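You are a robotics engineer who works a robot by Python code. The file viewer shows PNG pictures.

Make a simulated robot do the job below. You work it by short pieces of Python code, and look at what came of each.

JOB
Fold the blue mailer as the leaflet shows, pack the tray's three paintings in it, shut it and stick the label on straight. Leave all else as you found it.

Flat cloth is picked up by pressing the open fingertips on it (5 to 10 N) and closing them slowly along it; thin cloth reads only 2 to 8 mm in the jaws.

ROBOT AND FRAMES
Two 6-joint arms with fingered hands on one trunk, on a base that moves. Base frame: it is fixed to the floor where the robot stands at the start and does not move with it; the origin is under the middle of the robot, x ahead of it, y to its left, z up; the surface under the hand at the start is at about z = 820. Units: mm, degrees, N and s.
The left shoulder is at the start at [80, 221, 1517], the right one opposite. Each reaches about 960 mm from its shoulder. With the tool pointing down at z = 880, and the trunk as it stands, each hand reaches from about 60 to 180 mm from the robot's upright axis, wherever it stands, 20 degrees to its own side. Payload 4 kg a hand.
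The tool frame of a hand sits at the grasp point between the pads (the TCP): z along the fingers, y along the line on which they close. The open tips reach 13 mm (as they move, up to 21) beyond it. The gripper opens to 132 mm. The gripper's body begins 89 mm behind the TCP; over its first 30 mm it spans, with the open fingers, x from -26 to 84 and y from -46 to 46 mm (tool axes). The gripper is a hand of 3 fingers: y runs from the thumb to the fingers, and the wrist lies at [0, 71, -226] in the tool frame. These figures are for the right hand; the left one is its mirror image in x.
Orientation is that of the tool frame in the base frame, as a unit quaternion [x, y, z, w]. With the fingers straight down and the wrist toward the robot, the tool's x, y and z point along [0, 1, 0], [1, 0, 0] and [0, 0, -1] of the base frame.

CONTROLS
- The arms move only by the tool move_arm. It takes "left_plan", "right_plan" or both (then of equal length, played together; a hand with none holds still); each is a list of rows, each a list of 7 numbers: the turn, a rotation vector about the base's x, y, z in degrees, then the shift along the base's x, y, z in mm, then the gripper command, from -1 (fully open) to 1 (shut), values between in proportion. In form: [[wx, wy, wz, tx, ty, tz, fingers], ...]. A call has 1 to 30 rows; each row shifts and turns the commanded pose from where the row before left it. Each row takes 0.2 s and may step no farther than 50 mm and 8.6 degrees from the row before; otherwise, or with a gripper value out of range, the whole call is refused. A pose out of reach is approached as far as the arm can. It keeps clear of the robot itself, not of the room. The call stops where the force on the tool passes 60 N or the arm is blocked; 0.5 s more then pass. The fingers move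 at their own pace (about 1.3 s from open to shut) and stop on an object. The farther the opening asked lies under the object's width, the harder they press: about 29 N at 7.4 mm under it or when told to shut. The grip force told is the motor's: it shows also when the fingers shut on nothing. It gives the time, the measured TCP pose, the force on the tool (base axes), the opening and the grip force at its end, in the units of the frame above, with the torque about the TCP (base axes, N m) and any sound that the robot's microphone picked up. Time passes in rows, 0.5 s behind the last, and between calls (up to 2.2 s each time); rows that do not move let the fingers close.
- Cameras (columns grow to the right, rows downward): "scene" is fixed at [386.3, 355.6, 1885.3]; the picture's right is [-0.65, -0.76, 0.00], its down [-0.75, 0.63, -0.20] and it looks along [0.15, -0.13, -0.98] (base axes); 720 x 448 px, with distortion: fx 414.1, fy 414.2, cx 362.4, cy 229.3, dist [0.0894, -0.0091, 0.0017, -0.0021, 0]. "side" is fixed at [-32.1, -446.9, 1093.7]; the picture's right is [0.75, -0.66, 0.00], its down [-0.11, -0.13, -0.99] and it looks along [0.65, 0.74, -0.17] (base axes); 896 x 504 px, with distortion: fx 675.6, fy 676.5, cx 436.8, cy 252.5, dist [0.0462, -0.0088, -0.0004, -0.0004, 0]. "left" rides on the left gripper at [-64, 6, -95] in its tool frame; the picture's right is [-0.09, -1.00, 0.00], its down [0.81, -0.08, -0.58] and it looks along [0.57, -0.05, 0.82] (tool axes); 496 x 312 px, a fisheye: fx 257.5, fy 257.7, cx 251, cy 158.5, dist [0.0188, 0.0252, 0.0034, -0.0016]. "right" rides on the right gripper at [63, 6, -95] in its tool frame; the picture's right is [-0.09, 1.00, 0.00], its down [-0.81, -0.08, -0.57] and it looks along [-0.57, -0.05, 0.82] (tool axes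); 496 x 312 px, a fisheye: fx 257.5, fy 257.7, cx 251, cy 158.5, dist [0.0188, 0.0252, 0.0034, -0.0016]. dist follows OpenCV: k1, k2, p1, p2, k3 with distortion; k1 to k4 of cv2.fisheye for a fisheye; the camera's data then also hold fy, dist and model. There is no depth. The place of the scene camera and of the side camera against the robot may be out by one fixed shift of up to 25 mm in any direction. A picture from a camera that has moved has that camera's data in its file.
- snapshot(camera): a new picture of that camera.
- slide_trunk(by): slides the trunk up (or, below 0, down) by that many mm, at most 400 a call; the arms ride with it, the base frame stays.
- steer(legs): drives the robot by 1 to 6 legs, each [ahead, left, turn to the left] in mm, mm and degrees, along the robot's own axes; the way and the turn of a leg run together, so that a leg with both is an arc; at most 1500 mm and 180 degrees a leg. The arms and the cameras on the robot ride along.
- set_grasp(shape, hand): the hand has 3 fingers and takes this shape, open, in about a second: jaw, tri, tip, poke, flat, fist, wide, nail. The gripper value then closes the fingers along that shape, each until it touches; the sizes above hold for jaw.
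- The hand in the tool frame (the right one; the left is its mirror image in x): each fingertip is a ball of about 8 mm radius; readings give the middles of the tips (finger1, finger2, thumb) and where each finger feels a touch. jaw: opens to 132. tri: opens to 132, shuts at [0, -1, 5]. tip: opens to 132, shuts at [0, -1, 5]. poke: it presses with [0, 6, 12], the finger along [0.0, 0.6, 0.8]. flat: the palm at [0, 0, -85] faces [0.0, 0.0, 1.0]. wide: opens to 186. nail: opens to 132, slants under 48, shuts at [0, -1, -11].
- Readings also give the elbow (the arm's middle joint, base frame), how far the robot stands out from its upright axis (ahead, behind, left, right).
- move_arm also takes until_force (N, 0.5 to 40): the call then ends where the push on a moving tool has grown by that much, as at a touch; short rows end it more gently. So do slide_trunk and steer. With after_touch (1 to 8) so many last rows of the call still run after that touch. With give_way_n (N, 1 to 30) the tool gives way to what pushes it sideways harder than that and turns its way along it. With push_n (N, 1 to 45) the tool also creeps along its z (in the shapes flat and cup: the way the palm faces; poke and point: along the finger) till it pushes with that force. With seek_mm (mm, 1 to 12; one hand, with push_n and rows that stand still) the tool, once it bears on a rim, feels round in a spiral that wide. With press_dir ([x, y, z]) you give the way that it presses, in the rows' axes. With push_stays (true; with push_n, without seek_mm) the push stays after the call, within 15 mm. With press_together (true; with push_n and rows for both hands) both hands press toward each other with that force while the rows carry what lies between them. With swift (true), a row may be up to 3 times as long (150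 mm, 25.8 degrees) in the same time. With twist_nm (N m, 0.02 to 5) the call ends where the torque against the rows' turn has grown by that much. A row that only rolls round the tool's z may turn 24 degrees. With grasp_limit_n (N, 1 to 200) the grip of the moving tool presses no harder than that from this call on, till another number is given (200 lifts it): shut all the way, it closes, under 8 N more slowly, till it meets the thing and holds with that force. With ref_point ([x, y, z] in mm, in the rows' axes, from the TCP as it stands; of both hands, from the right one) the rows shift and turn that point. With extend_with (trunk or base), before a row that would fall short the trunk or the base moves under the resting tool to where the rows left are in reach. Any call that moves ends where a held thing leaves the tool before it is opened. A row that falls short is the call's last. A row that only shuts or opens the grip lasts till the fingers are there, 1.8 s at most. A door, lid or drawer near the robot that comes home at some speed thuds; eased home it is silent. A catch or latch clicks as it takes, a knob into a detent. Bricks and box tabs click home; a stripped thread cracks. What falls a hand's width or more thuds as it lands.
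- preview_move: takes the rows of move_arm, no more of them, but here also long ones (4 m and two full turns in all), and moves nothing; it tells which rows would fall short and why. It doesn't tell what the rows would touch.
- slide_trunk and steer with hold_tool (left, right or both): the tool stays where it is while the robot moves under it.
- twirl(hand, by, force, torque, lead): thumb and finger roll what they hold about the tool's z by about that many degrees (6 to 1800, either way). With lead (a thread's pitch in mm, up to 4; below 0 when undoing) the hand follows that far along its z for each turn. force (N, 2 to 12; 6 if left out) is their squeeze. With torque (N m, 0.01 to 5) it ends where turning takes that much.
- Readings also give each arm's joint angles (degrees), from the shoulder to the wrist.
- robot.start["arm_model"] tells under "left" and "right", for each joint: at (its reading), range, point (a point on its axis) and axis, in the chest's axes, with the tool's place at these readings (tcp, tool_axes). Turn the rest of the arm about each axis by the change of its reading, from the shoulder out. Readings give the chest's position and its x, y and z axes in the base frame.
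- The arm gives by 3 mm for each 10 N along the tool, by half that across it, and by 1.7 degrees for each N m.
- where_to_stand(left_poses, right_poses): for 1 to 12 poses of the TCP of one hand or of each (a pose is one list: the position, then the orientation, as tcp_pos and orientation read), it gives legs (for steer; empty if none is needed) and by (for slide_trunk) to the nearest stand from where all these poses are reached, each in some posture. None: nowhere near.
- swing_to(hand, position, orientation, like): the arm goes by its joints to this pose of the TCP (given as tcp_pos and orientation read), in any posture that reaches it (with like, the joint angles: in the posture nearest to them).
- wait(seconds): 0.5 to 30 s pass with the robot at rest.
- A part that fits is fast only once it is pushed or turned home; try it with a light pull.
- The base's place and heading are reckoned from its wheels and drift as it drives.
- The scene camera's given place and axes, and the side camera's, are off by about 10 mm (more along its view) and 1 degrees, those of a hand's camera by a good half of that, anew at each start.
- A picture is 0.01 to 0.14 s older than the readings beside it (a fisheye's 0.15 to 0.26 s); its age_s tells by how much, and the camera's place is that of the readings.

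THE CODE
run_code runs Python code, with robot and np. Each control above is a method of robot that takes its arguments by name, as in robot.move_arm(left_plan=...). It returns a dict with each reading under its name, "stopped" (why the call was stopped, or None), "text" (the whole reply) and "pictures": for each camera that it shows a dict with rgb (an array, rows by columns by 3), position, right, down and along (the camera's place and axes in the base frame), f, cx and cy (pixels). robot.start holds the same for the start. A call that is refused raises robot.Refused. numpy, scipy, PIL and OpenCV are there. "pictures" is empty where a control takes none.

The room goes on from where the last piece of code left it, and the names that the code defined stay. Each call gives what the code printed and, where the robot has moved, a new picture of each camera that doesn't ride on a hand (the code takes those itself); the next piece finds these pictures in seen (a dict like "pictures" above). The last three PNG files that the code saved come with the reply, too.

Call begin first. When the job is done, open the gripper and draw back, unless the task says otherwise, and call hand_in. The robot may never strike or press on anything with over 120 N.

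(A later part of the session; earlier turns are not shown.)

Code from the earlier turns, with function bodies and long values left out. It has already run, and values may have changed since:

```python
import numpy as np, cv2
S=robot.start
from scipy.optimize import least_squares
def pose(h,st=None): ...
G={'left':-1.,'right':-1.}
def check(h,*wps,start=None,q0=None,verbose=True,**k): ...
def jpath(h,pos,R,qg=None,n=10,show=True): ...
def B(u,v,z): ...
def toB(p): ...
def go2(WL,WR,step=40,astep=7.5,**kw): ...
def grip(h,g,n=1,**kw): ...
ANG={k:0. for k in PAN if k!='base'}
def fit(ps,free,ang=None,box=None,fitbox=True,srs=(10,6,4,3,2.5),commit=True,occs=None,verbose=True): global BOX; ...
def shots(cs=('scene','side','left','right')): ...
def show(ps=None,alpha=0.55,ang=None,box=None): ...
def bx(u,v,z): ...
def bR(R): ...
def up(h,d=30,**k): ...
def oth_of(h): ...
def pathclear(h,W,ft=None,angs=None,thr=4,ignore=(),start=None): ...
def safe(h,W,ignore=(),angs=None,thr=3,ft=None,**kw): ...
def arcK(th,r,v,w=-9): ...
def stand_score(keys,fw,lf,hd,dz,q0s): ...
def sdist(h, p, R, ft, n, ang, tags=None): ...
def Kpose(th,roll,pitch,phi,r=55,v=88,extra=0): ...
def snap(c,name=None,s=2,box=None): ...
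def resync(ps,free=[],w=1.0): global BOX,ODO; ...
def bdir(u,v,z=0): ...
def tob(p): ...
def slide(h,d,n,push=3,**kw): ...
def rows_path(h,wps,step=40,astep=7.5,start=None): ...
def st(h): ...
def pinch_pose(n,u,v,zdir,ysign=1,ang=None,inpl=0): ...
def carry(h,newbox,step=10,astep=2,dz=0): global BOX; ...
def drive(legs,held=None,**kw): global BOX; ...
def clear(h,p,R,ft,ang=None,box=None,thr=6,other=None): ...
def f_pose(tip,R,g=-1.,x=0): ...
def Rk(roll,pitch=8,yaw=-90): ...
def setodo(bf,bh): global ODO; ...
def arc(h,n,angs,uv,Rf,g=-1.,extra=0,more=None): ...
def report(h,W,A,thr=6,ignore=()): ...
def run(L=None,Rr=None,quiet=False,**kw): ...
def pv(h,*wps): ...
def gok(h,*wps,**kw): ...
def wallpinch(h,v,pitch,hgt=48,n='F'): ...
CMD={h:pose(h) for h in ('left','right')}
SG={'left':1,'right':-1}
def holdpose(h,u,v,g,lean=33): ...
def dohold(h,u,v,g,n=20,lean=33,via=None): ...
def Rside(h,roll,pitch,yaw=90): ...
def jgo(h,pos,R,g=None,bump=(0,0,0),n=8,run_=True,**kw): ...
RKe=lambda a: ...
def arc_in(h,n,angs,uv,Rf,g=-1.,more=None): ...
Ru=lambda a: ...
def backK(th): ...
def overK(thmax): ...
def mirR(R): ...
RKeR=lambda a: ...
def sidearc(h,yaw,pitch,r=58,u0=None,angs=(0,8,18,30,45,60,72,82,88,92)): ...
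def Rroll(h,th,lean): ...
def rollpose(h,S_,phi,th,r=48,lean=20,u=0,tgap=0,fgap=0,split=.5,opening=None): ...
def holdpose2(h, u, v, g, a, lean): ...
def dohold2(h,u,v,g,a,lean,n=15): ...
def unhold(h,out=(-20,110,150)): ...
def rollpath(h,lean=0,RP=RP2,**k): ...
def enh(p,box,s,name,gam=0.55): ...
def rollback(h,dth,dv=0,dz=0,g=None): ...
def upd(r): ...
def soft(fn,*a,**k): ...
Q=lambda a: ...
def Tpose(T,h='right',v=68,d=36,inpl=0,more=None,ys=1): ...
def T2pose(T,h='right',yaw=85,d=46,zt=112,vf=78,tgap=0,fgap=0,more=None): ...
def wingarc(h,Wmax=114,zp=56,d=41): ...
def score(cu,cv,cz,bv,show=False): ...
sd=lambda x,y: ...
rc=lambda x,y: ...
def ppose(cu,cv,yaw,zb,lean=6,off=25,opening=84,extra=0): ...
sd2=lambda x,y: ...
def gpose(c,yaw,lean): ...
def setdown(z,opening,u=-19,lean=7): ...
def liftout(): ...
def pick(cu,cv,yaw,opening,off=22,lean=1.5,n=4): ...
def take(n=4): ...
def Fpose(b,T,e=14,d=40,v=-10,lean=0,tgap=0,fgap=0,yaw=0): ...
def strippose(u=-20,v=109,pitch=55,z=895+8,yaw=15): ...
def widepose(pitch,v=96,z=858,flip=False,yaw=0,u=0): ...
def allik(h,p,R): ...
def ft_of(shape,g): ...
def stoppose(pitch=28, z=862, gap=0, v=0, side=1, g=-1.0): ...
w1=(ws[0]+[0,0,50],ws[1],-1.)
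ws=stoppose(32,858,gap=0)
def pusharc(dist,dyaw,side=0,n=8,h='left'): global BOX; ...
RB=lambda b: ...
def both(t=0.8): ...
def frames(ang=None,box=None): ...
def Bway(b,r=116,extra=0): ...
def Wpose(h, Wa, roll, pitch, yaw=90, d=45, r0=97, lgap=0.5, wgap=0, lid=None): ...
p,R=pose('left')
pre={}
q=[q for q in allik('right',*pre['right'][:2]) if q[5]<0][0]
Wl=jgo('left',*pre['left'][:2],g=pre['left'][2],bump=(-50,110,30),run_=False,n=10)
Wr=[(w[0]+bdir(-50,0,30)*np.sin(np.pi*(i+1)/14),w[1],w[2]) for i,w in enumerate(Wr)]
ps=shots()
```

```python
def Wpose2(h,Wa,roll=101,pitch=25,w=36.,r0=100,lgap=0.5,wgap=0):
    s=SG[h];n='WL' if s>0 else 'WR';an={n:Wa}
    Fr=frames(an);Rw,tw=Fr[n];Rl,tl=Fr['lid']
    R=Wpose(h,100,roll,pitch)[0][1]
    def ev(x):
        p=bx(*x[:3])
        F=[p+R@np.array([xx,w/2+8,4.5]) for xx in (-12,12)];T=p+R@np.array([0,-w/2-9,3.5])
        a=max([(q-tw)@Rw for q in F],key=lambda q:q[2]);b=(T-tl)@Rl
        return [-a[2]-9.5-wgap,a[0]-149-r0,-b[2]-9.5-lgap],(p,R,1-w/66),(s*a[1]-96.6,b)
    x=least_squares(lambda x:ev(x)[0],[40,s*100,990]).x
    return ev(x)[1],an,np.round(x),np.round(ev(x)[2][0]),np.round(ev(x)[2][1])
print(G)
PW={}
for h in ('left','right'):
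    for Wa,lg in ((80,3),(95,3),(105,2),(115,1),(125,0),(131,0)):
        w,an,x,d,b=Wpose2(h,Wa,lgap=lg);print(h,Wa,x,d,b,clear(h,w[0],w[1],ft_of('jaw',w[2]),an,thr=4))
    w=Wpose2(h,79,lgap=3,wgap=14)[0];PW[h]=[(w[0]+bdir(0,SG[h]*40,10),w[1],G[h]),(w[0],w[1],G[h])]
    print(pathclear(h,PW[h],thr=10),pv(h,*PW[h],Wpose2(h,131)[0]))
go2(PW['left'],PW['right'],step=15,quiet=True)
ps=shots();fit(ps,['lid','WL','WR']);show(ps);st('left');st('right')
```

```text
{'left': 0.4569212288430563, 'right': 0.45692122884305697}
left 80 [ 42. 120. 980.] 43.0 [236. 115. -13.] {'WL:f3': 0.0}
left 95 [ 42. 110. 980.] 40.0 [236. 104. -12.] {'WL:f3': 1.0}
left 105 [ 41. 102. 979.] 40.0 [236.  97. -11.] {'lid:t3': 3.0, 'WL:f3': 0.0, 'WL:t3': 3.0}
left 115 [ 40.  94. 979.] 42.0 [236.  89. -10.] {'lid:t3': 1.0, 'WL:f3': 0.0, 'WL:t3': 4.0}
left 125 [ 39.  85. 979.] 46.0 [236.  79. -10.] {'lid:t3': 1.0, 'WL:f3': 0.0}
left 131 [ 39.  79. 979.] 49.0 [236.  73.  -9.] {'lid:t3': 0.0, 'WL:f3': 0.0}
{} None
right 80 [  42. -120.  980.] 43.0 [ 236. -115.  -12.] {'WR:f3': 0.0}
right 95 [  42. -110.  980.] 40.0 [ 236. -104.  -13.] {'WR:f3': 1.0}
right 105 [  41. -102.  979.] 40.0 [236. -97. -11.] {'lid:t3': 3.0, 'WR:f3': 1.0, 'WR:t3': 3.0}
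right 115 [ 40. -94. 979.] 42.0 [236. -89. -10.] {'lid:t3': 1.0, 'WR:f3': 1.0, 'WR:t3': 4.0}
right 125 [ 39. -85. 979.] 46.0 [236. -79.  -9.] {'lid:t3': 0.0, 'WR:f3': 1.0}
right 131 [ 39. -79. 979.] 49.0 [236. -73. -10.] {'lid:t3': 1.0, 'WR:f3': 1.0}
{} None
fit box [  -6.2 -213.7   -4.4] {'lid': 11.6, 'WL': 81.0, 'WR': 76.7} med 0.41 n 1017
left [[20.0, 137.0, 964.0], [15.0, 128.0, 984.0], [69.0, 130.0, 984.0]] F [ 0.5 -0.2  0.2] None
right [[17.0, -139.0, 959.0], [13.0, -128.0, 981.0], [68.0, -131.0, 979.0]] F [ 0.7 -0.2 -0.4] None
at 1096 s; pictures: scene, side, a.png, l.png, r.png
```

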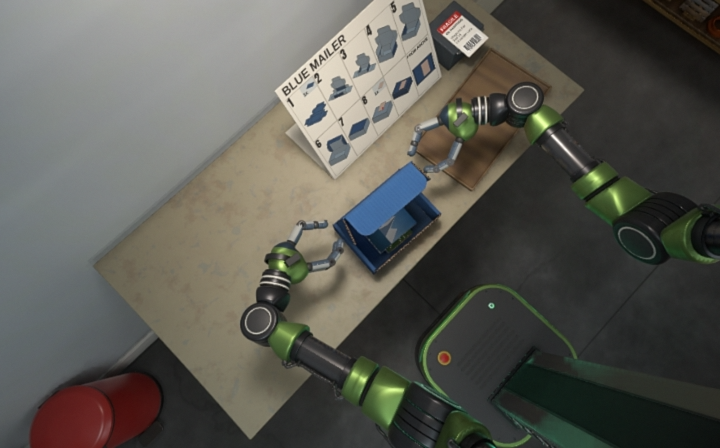

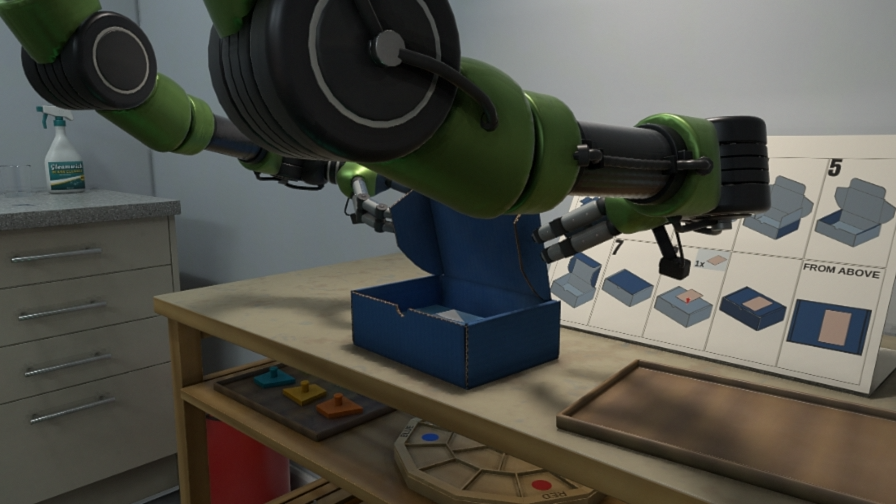

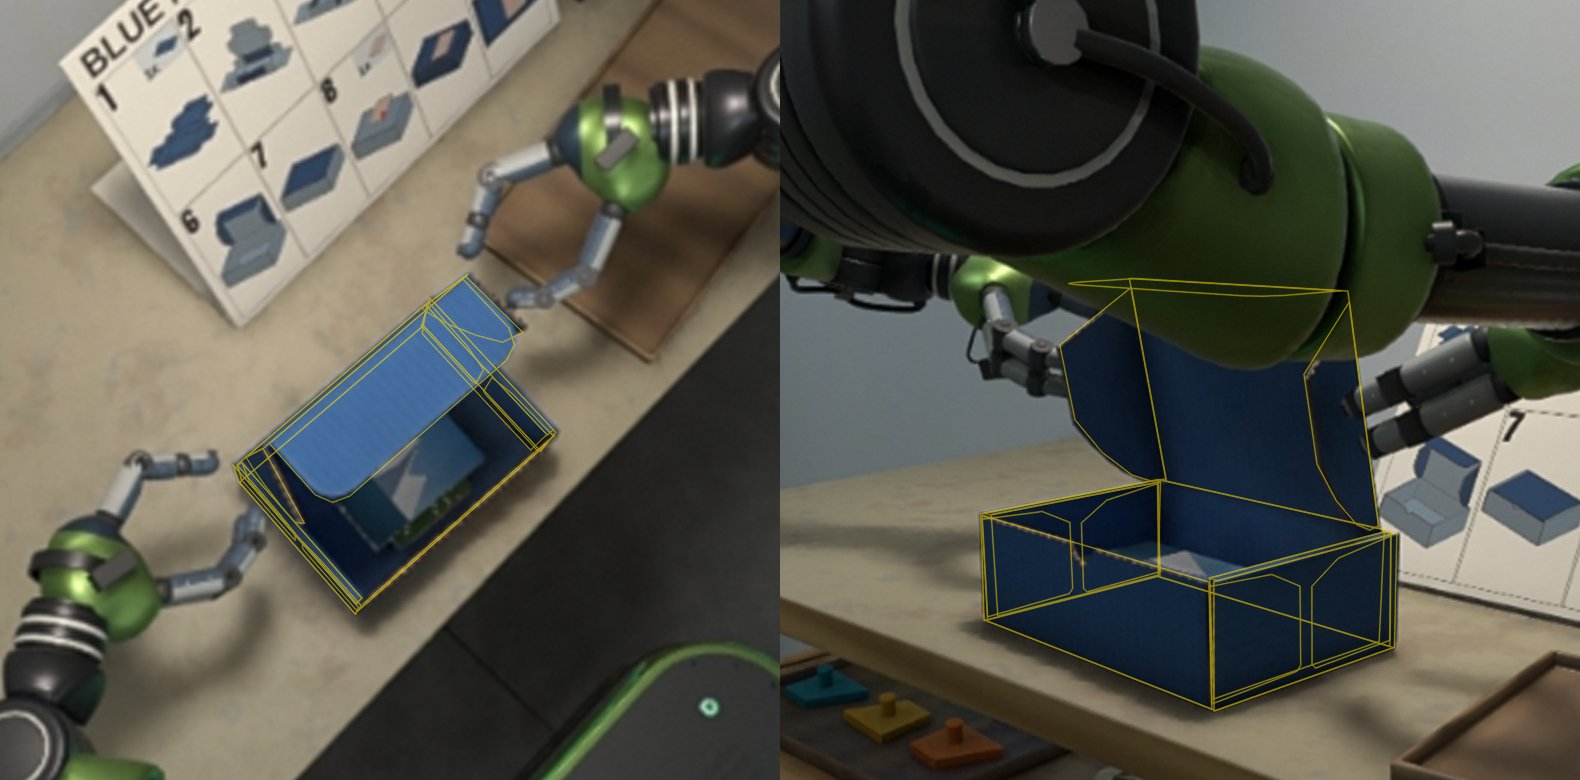

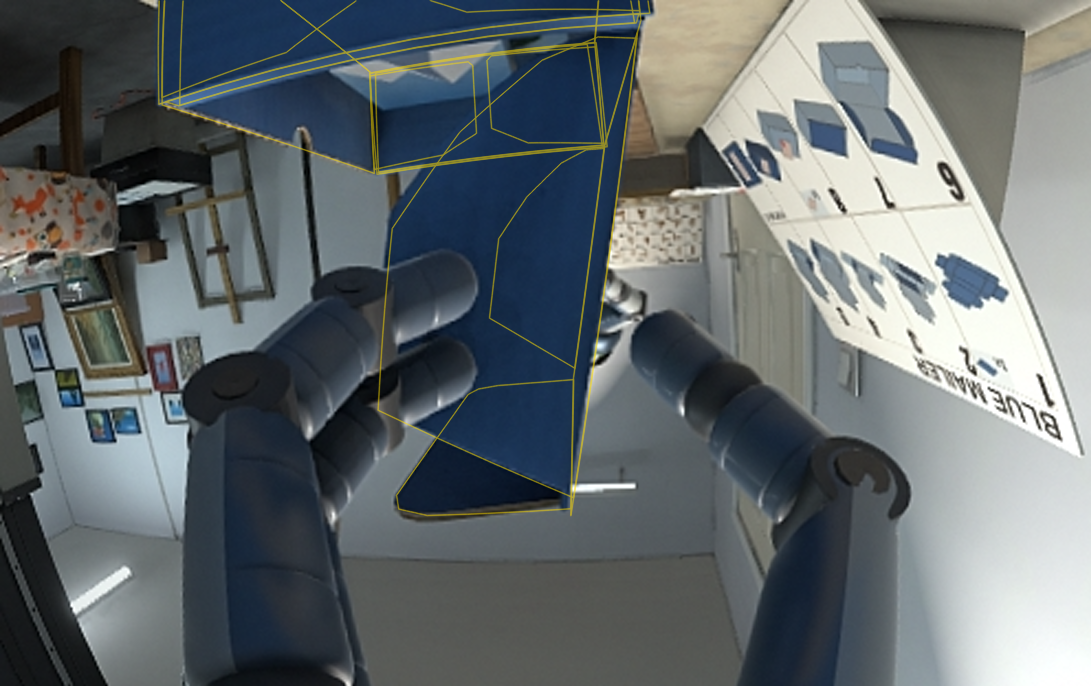

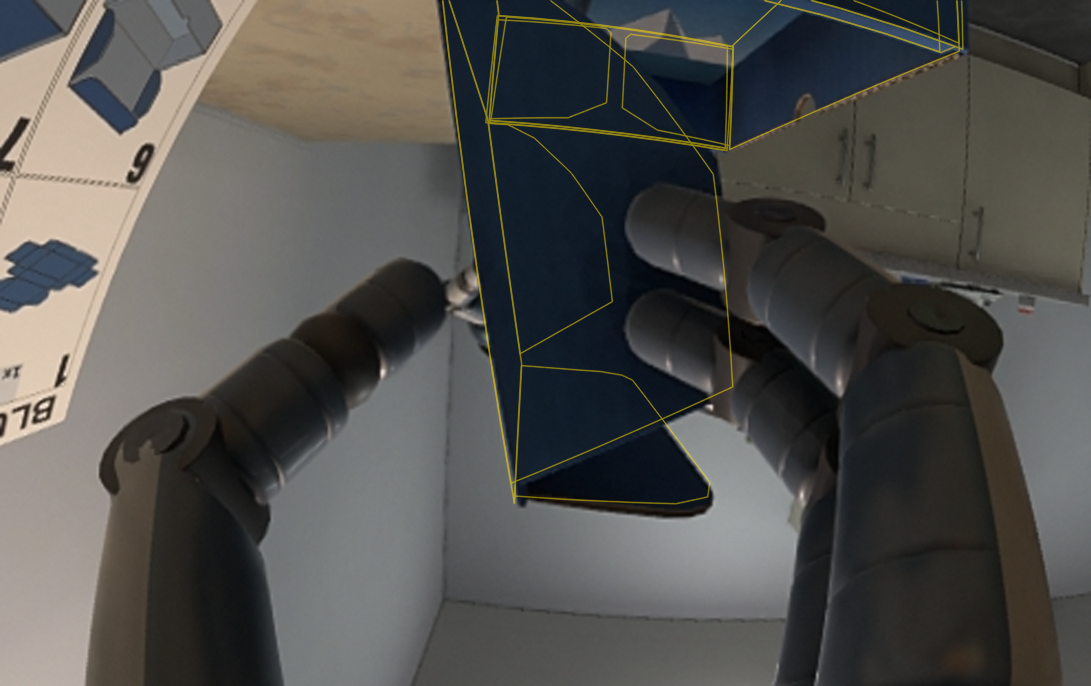

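```python
def wstep(Wa,lg,off=(1.5,-1.5),step=3):
    W=[Wpose2(h,Wa+o,lgap=lg)[0] for h,o in zip(('left','right'),off)]
    W=[(w[0],w[1],G[h]) for h,w in zip(('left','right'),W)]
    go2([W[0]],[W[1]],step=step,quiet=True);f=both();print(Wa,f,'sum',f[0]+f[1],[t is not None for h in ('left','right') for t in (S.get(h+'_touch') or [None]*3)])
    return f
for Wa,lg in ((82,3),(92,3),(102,2.5),(112,1.5)):
    f=wstep(Wa,lg)
    if np.linalg.norm((f[0]+f[1])[:2])>2.5 or max(np.linalg.norm(x) for x in f)>12: break
ps=shots();fit(ps,['lid','WL','WR'],ang={'WL':Wa,'WR':Wa-3});show(ps)
```

```text
82 [array([0.1, 0.7, 0. ]), array([ 0. , -0.6, -0.3])] sum [ 0.1  0.1 -0.3] [False, True, False, False, True, False]
92 [array([-0. ,  0.9,  0. ]), array([-0.4, -1.2,  0.7])] sum [-0.4 -0.3  0.7] [False, True, False, False, True, False]
102 [array([ 0.3,  0.8, -0.1]), array([ 0.1, -1.4,  0.1])] sum [ 0.4 -0.6  0. ] [False, True, False, False, True, False]
112 [array([-0.1,  1.9, -0.1]), array([-0.1, -1.5,  0.3])] sum [-0.2  0.4  0.2] [False, True, False, False, True, False]
fit box [  -6.  -213.7   -4.7] {'lid': 10.3, 'WL': 111.1, 'WR': 110.2} med 0.38 n 849
at 1104 s; pictures: scene, side, a.png, l.png, r.png
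```

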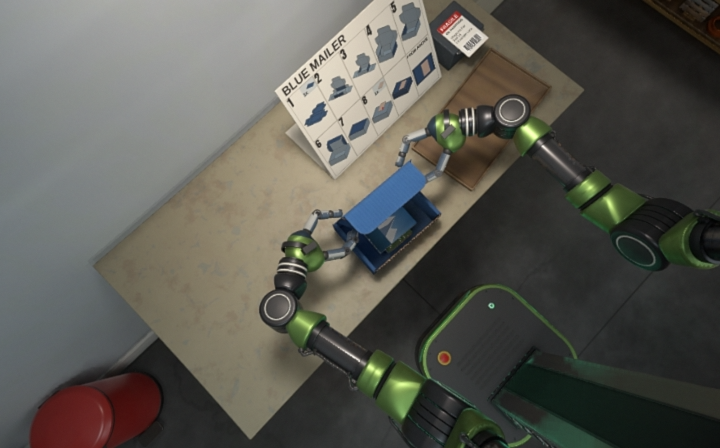

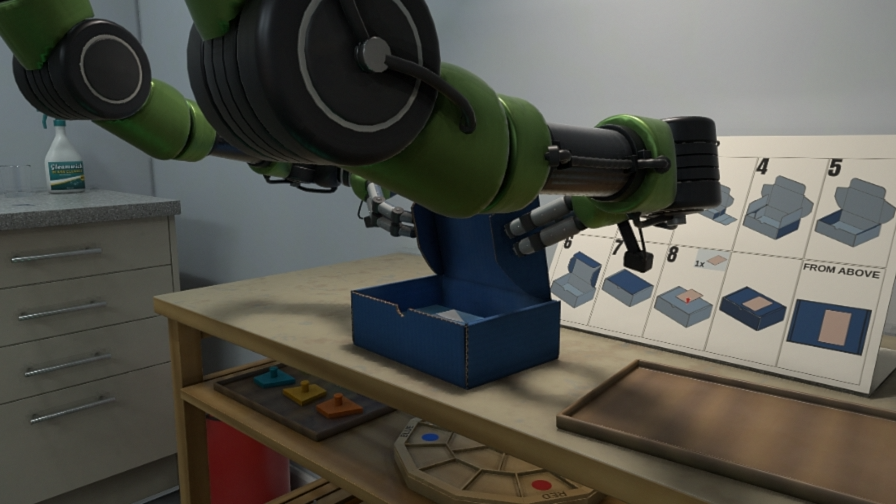

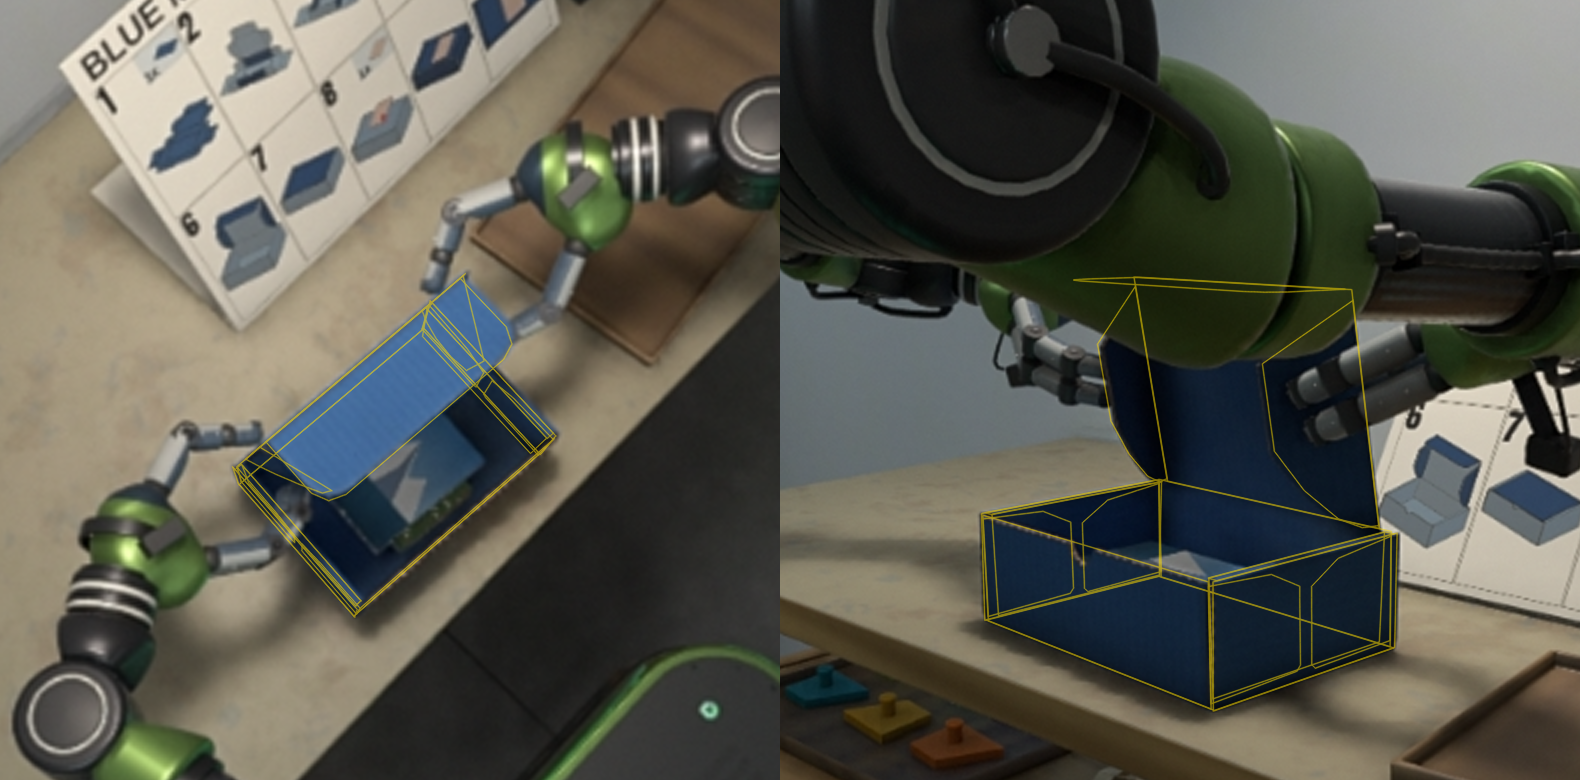

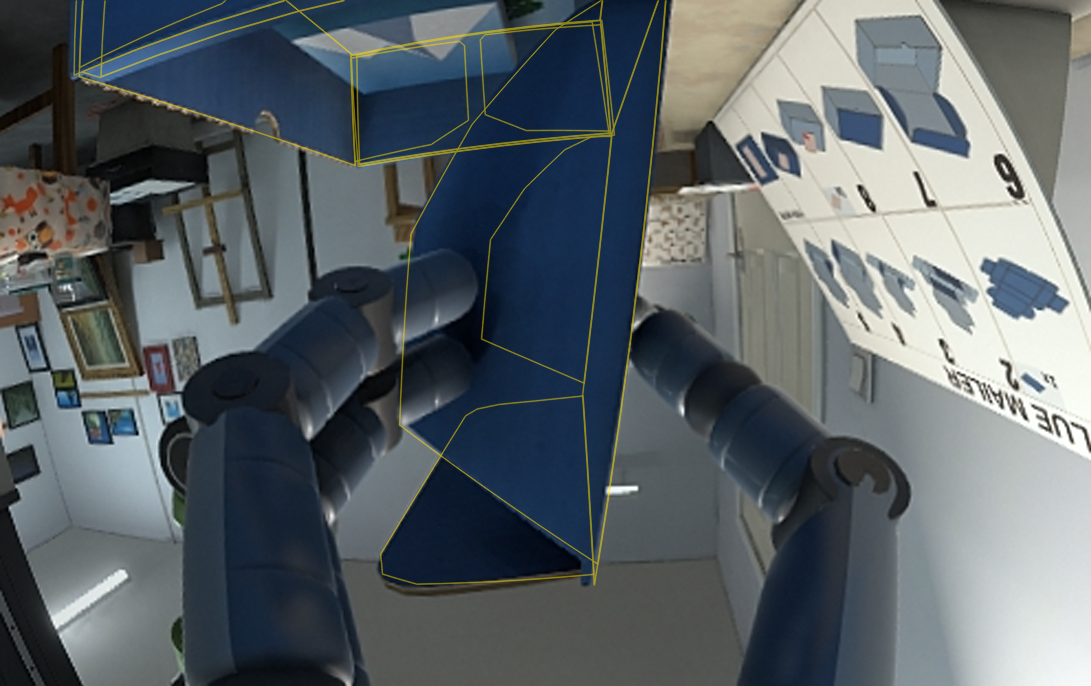

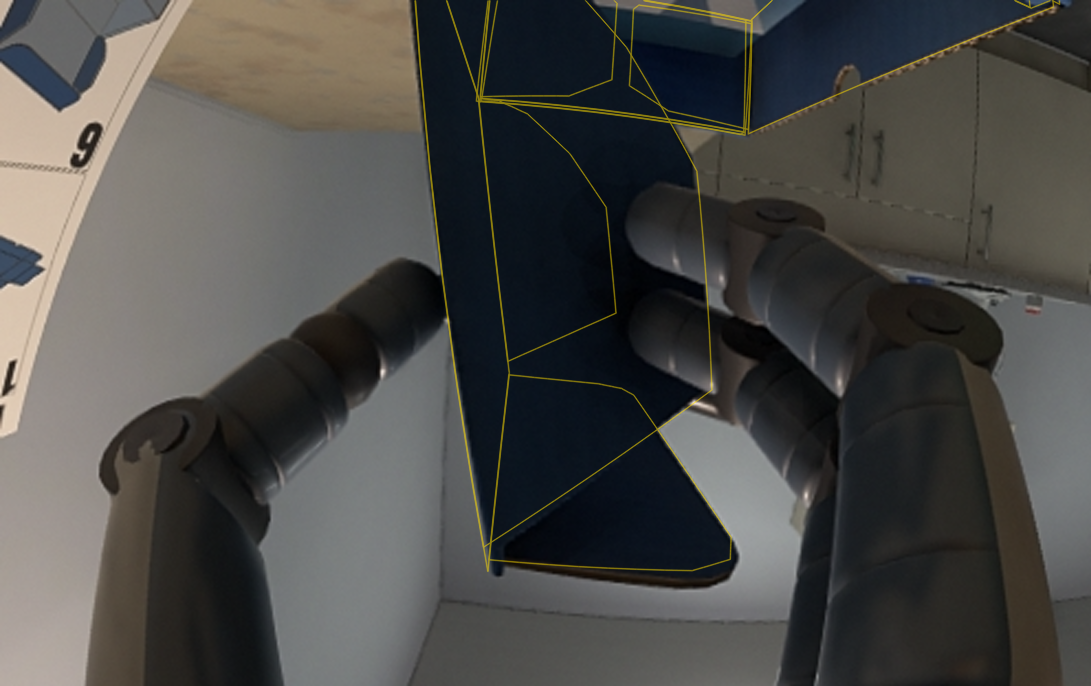

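```python
ANG['lid']=11.0
for Wa,lg in ((122,0.5),(133,0)):
    f=wstep(Wa,lg,off=(1,0))
    if np.linalg.norm((f[0]+f[1])[:2])>2.5 or max(np.linalg.norm(x) for x in f)>12: break
ps=shots();fit(ps,['lid','WL','WR'],ang={'WL':Wa,'WR':Wa},commit=False)
for Wa,lg in ((118,1),(100,3),(85,3)): wstep(Wa,lg,off=(0,0))
go2(PW['left'][1:],PW['right'][1:],step=6,quiet=True)
ps=shots();fit(ps,['lid','WL','WR'],ang={'WL':94,'WR':94});show(ps)
```

```text
122 [array([-0.2,  2.1,  0.1]), array([ 0.1, -2.1,  0.3])] sum [-0.1  0.   0.4] [False, True, False, False, True, True]
133 [array([-0.3,  1.7,  0.2]), array([ 0.3, -0.8, -0.6])] sum [ 0.   0.9 -0.4] [False, True, True, False, True, True]
fit box [  -5.7 -213.6   -4.4] {'lid': 8.9, 'WL': 128.5, 'WR': 129.4} med 0.41 n 833
118 [array([0.2, 0.5, 0. ]), array([ 0.1, -0.5, -0.4])] sum [ 0.3  0.  -0.4] [False, True, True, False, True, False]
100 [array([-0. ,  0.2,  0.2]), array([-0.2, -0.3,  0. ])] sum [-0.2 -0.1  0.2] [False, False, False, False, True, False]
85 [array([ 0.1, -0.3,  0. ]), array([ 0.1, -0.2,  0. ])] sum [ 0.2 -0.5  0. ] [False, False, False, False, False, False]
fit box [  -5.6 -214.2   -4.7] {'lid': 8.3, 'WL': 97.2, 'WR': 98.4} med 0.41 n 1001
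at 1117 s; pictures: scene, side, a.png, l.png, r.png
```

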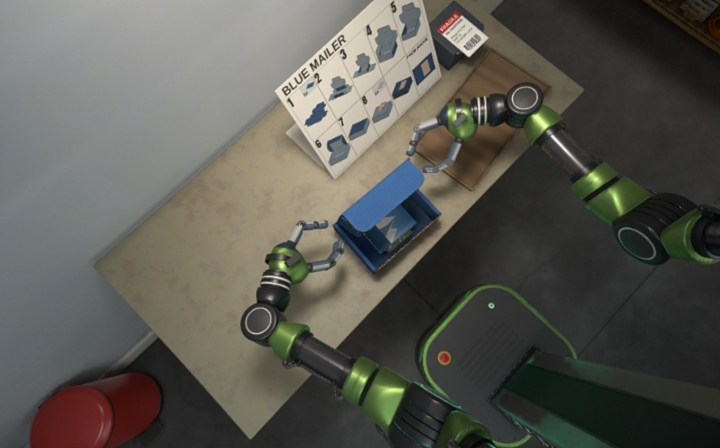

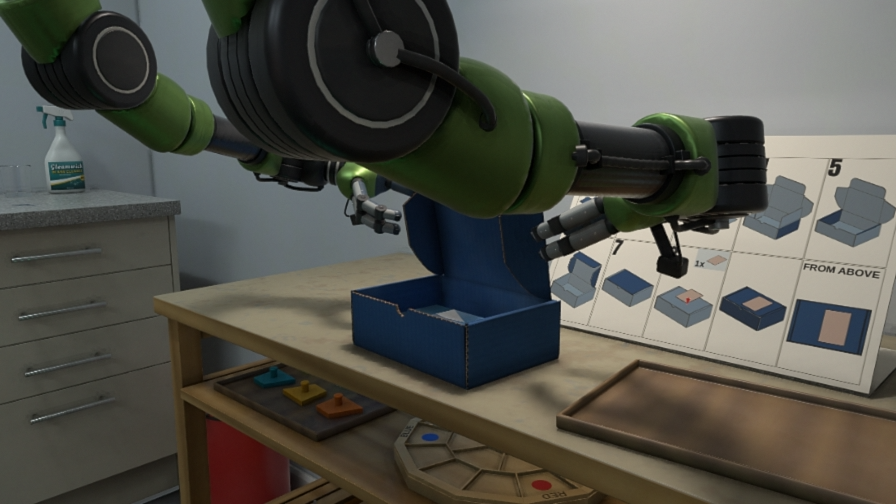

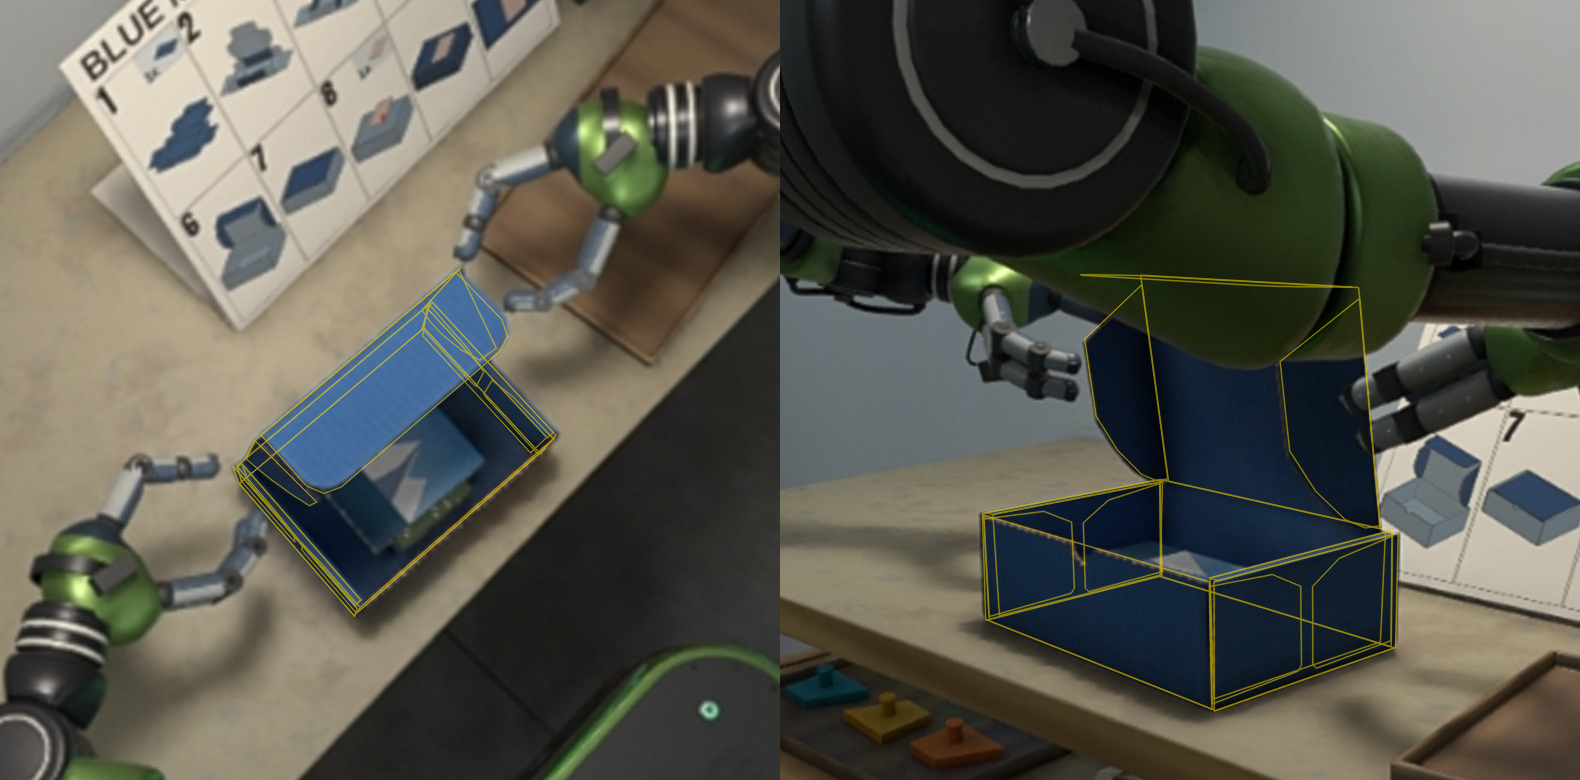

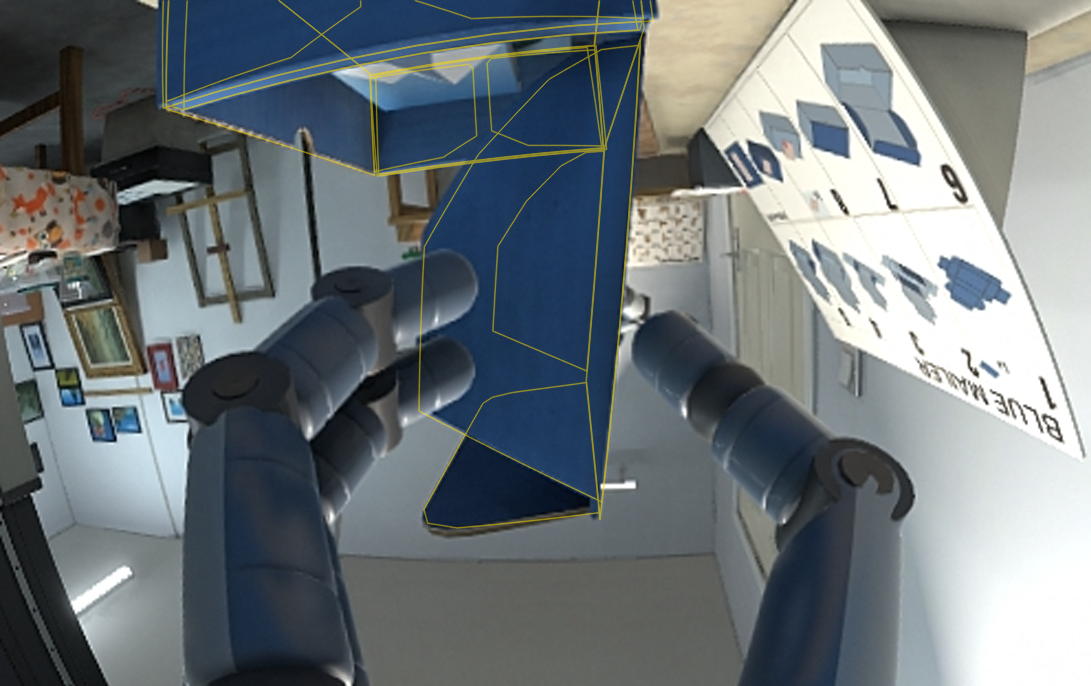

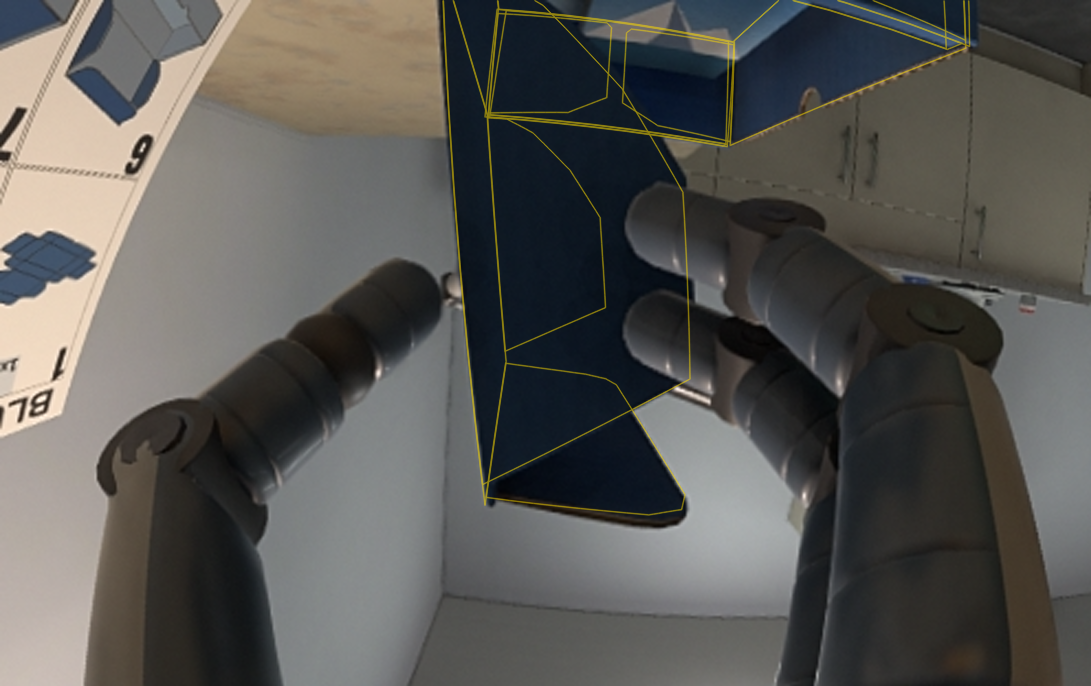

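```python
go2([(CMD['left'][0]+bdir(-10,100,70),CMD['left'][1],G['left'])],[(CMD['right'][0]+bdir(-20,-110,100),CMD['right'][1],G['right'])],step=20,quiet=True)
r=upd(robot.slide_trunk(by=30))
for h in ('left','right'): CMD[h]=pose(h)
ws=stoppose(32,872,gap=22);w1=(ws[0]+[0,0,40],ws[1],-1.)
Wl=jgo('left',w1[0],w1[1],g=G['left'],bump=(-60,90,40),run_=False,n=10)+[ws]
print([tob(w[0]).round(0).tolist() for w in Wl]);print(pathclear('left',Wl,thr=25),pv('left',*Wl));check('left',*Wl)
tgt=(B(-50,-500,1110),Rside('right',6,14,86))
q=[q for q in allik('right',*tgt) if q[5]<0][0];print(q)
Wr=[(w[0],w[1],G['right']) for w in jpath('right',*tgt,qg=np.array(q,float),n=14,show=False)]
Wr=[(w[0]+bdir(-50,0,30)*np.sin(np.pi*(i+1)/14),w[1],w[2]) for i,w in enumerate(Wr)]
print([toB(w[0]).round(0).tolist() for w in Wr]);print(pathclear('right',Wr,thr=25),pv('right',*Wr))
```

```text
right maxerr 1.7 at 3/4 min [ 14.  12.  78.  73. -73. 163.] max [ 24.  14.  88.  76. -60. 172.] end [ 24.  14.  88.  73. -73. 172.] jump 4.0
Traceback (most recent call last):
  File "code192", line 2, in <module>
    go2([(CMD['left'][0]+bdir(-10,100,70),CMD['left'][1],G['left'])],[(CMD['right'][0]+bdir(-20,-110,100),CMD['right'][1],G['right'])],step=20,quiet=True)
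    ~~~^^^^^^^^^^^^^^^^^^^^^^^^^^^^^^^^^^^^^^^^^^^^^^^^^^^^^^^^^^^^^^^^^^^^^^^^^^^^^^^^^^^^^^^^^^^^^^^^^^^^^^^^^^^^^^^^^^^^^^^^^^^^^^^^^^^^^^^^^^^^^^^^^^^
  File "code15", line 11, in go2
    if e>1.5: check(h,*W);raise RuntimeError('path out of reach, not run')
                          ^^^^^^^^^^^^^^^^^^^^^^^^^^^^^^^^^^^^^^^^^^^^^^^^
RuntimeError: path out of reach, not run
at 1117 s; pictures: none, as the robot has not moved
```

```python
go2([(CMD['left'][0]+bdir(-10,100,60),CMD['left'][1],G['left'])],[(CMD['right'][0]+bdir(-10,-110,50),CMD['right'][1],G['right'])],step=20,quiet=True)
r=upd(robot.slide_trunk(by=30))
for h in ('left','right'): CMD[h]=pose(h)
ws=stoppose(32,872,gap=22);w1=(ws[0]+[0,0,40],ws[1],-1.)
Wl=jgo('left',w1[0],w1[1],g=G['left'],bump=(-60,90,40),run_=False,n=10)+[ws]
print([tob(w[0]).round(0).tolist() for w in Wl]);print(pathclear('left',Wl,thr=25),pv('left',*Wl));check('left',*Wl)
tgt=(B(-50,-500,1110),Rside('right',6,14,86))
q=[q for q in allik('right',*tgt) if q[5]<0][0];print(q)
Wr=[(w[0],w[1],G['right']) for w in jpath('right',*tgt,qg=np.array(q,float),n=14,show=False)]
Wr=[(w[0]+bdir(-50,0,30)*np.sin(np.pi*(i+1)/14),w[1],w[2]) for i,w in enumerate(Wr)]
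print([toB(w[0]).round(0).tolist() for w in Wr]);print(pathclear('right',Wr,thr=25),pv('right',*Wr))
```

```text
[[18.0, 212.0, 1031.0], [-2.0, 195.0, 998.0], [-24.0, 180.0, 969.0], [-45.0, 163.0, 944.0], [-64.0, 144.0, 924.0], [-80.0, 122.0, 910.0], [-92.0, 96.0, 900.0], [-101.0, 66.0, 897.0], [-108.0, 33.0, 901.0], [-115.0, -0.0, 912.0], [-115.0, -0.0, 872.0]]
{'eFL:t3': (19.0, 5), 'SL:t3': (16.0, 5), 'ML:t3': (14.0, 6), 'IL:t3': (14.0, 6), 'F:t3': (5.0, 6), 'SL:f3': (8.0, 7), 'F:f3': (8.0, 7), 'eFL:f3': (8.0, 7), 'ML:f3': (11.0, 7), 'IL:f3': (13.0, 7), 'F:f2': (24.0, 7), 'eFL:f2': (25.0, 7), 'SL:f2': (24.0, 7)} None
left maxerr 0.0 at 16/21 min [-26. -21.  58.  58. -80.  31.] max [ 26.  29.  99.  77. -19. 149.] end [-26. -19.  89.  73. -19.  31.] jump 17.0
[28, 16, 0, 92, 39, -112, -98]
[[-6.0, -482.0, 1034.0], [-11.0, -505.0, 1021.0], [-10.0, -530.0, 1016.0], [-4.0, -552.0, 1020.0], [6.0, -569.0, 1032.0], [17.0, -579.0, 1050.0], [26.0, -580.0, 1070.0], [32.0, -572.0, 1090.0], [33.0, -558.0, 1107.0], [27.0, -541.0, 1119.0], [15.0, -523.0, 1125.0], [-4.0, -507.0, 1125.0], [-27.0, -497.0, 1119.0], [-50.0, -500.0, 1110.0]]
{} None
at 1120 s; pictures: scene, side
```

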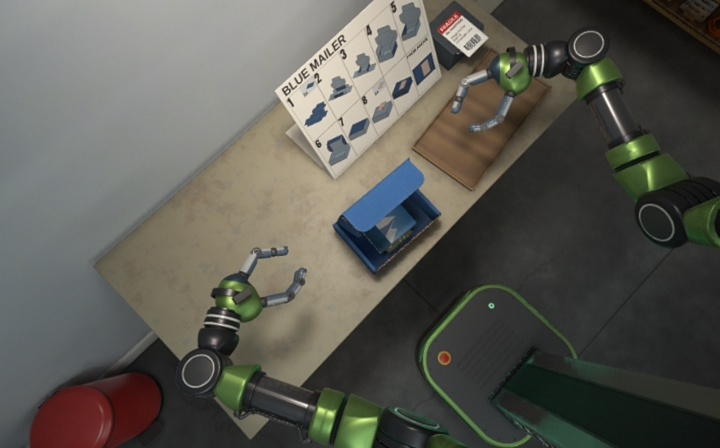

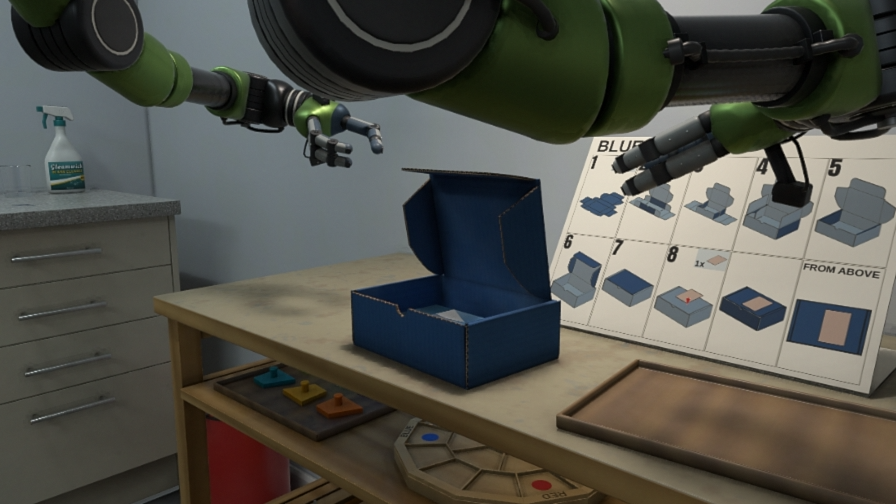

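```python
Wl=jgo('left',w1[0],w1[1],g=G['left'],bump=(-95,90,65),run_=False,n=10)+[(w1[0],w1[1],-1.),(w1[0],w1[1],-1.),ws]
print(pathclear('left',Wl,thr=25),pv('left',*Wl))
safe('left',Wl,thr=12,step=20);grip('left',-1.,3)
safe('right',Wr,thr=20,step=25);grip('right',-1.,4)
ps=shots();fit(ps,['lid','WL','WR'])
gok('left',stoppose(32,872,gap=1.5),step=5,quiet=True);st('left')
w0=Bway(ANG['lid'])
Wa=[(w0[0]+bdir(25,-130,25),w0[1],-1.),(w0[0]+bdir(14,0,0),w0[1],-1.)]
safe('right',Wa,step=20,astep=5,thr=6);st('right')
for b in (12,17,22,27):
    gok('right',Bway(b),step=3,astep=2,quiet=True);f=both();print(b,f)
    if np.linalg.norm(f[1])>4: break
ps=shots();fit(ps,['tilt','lid','WL','WR'],ang={'lid':b});show(ps)
```

```text
{'F:t3': (22.0, 12), 'F:f3': (22.0, 12)} None
fit box [  -7.3 -215.3   -4.8] {'lid': 7.5, 'WL': 96.7, 'WR': 104.2} med 0.43 n 1083
left [[-88.0, 74.0, 878.0], [-101.0, 72.0, 857.0], [-88.0, -75.0, 868.0]] F [-0.3  0.2  0.5] None
right [[65.0, -33.0, 1155.0], [88.0, -35.0, 1158.0], [82.0, -60.0, 1010.0]] F [-0.3  0.8  0.7] None
12 [array([-0.5,  0. , -0.1]), array([ 0.3,  0.7, -0.2])]
17 [array([-1. , -0.2,  0.1]), array([ 0.8,  0.2, -0.3])]
22 [array([-1.3,  0.1,  0.3]), array([ 1. , -0.4,  0.3])]
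27 [array([-1.4, -0. ,  0.2]), array([ 1.7, -0.4,  0.4])]
fit box [  -9.1 -215.1   -4.6] {'tilt': -0.3, 'lid': 25.9, 'WL': 98.5, 'WR': 104.2} med 0.36 n 838
at 1156 s; pictures: scene, side, a.png, l.png, r.png
```

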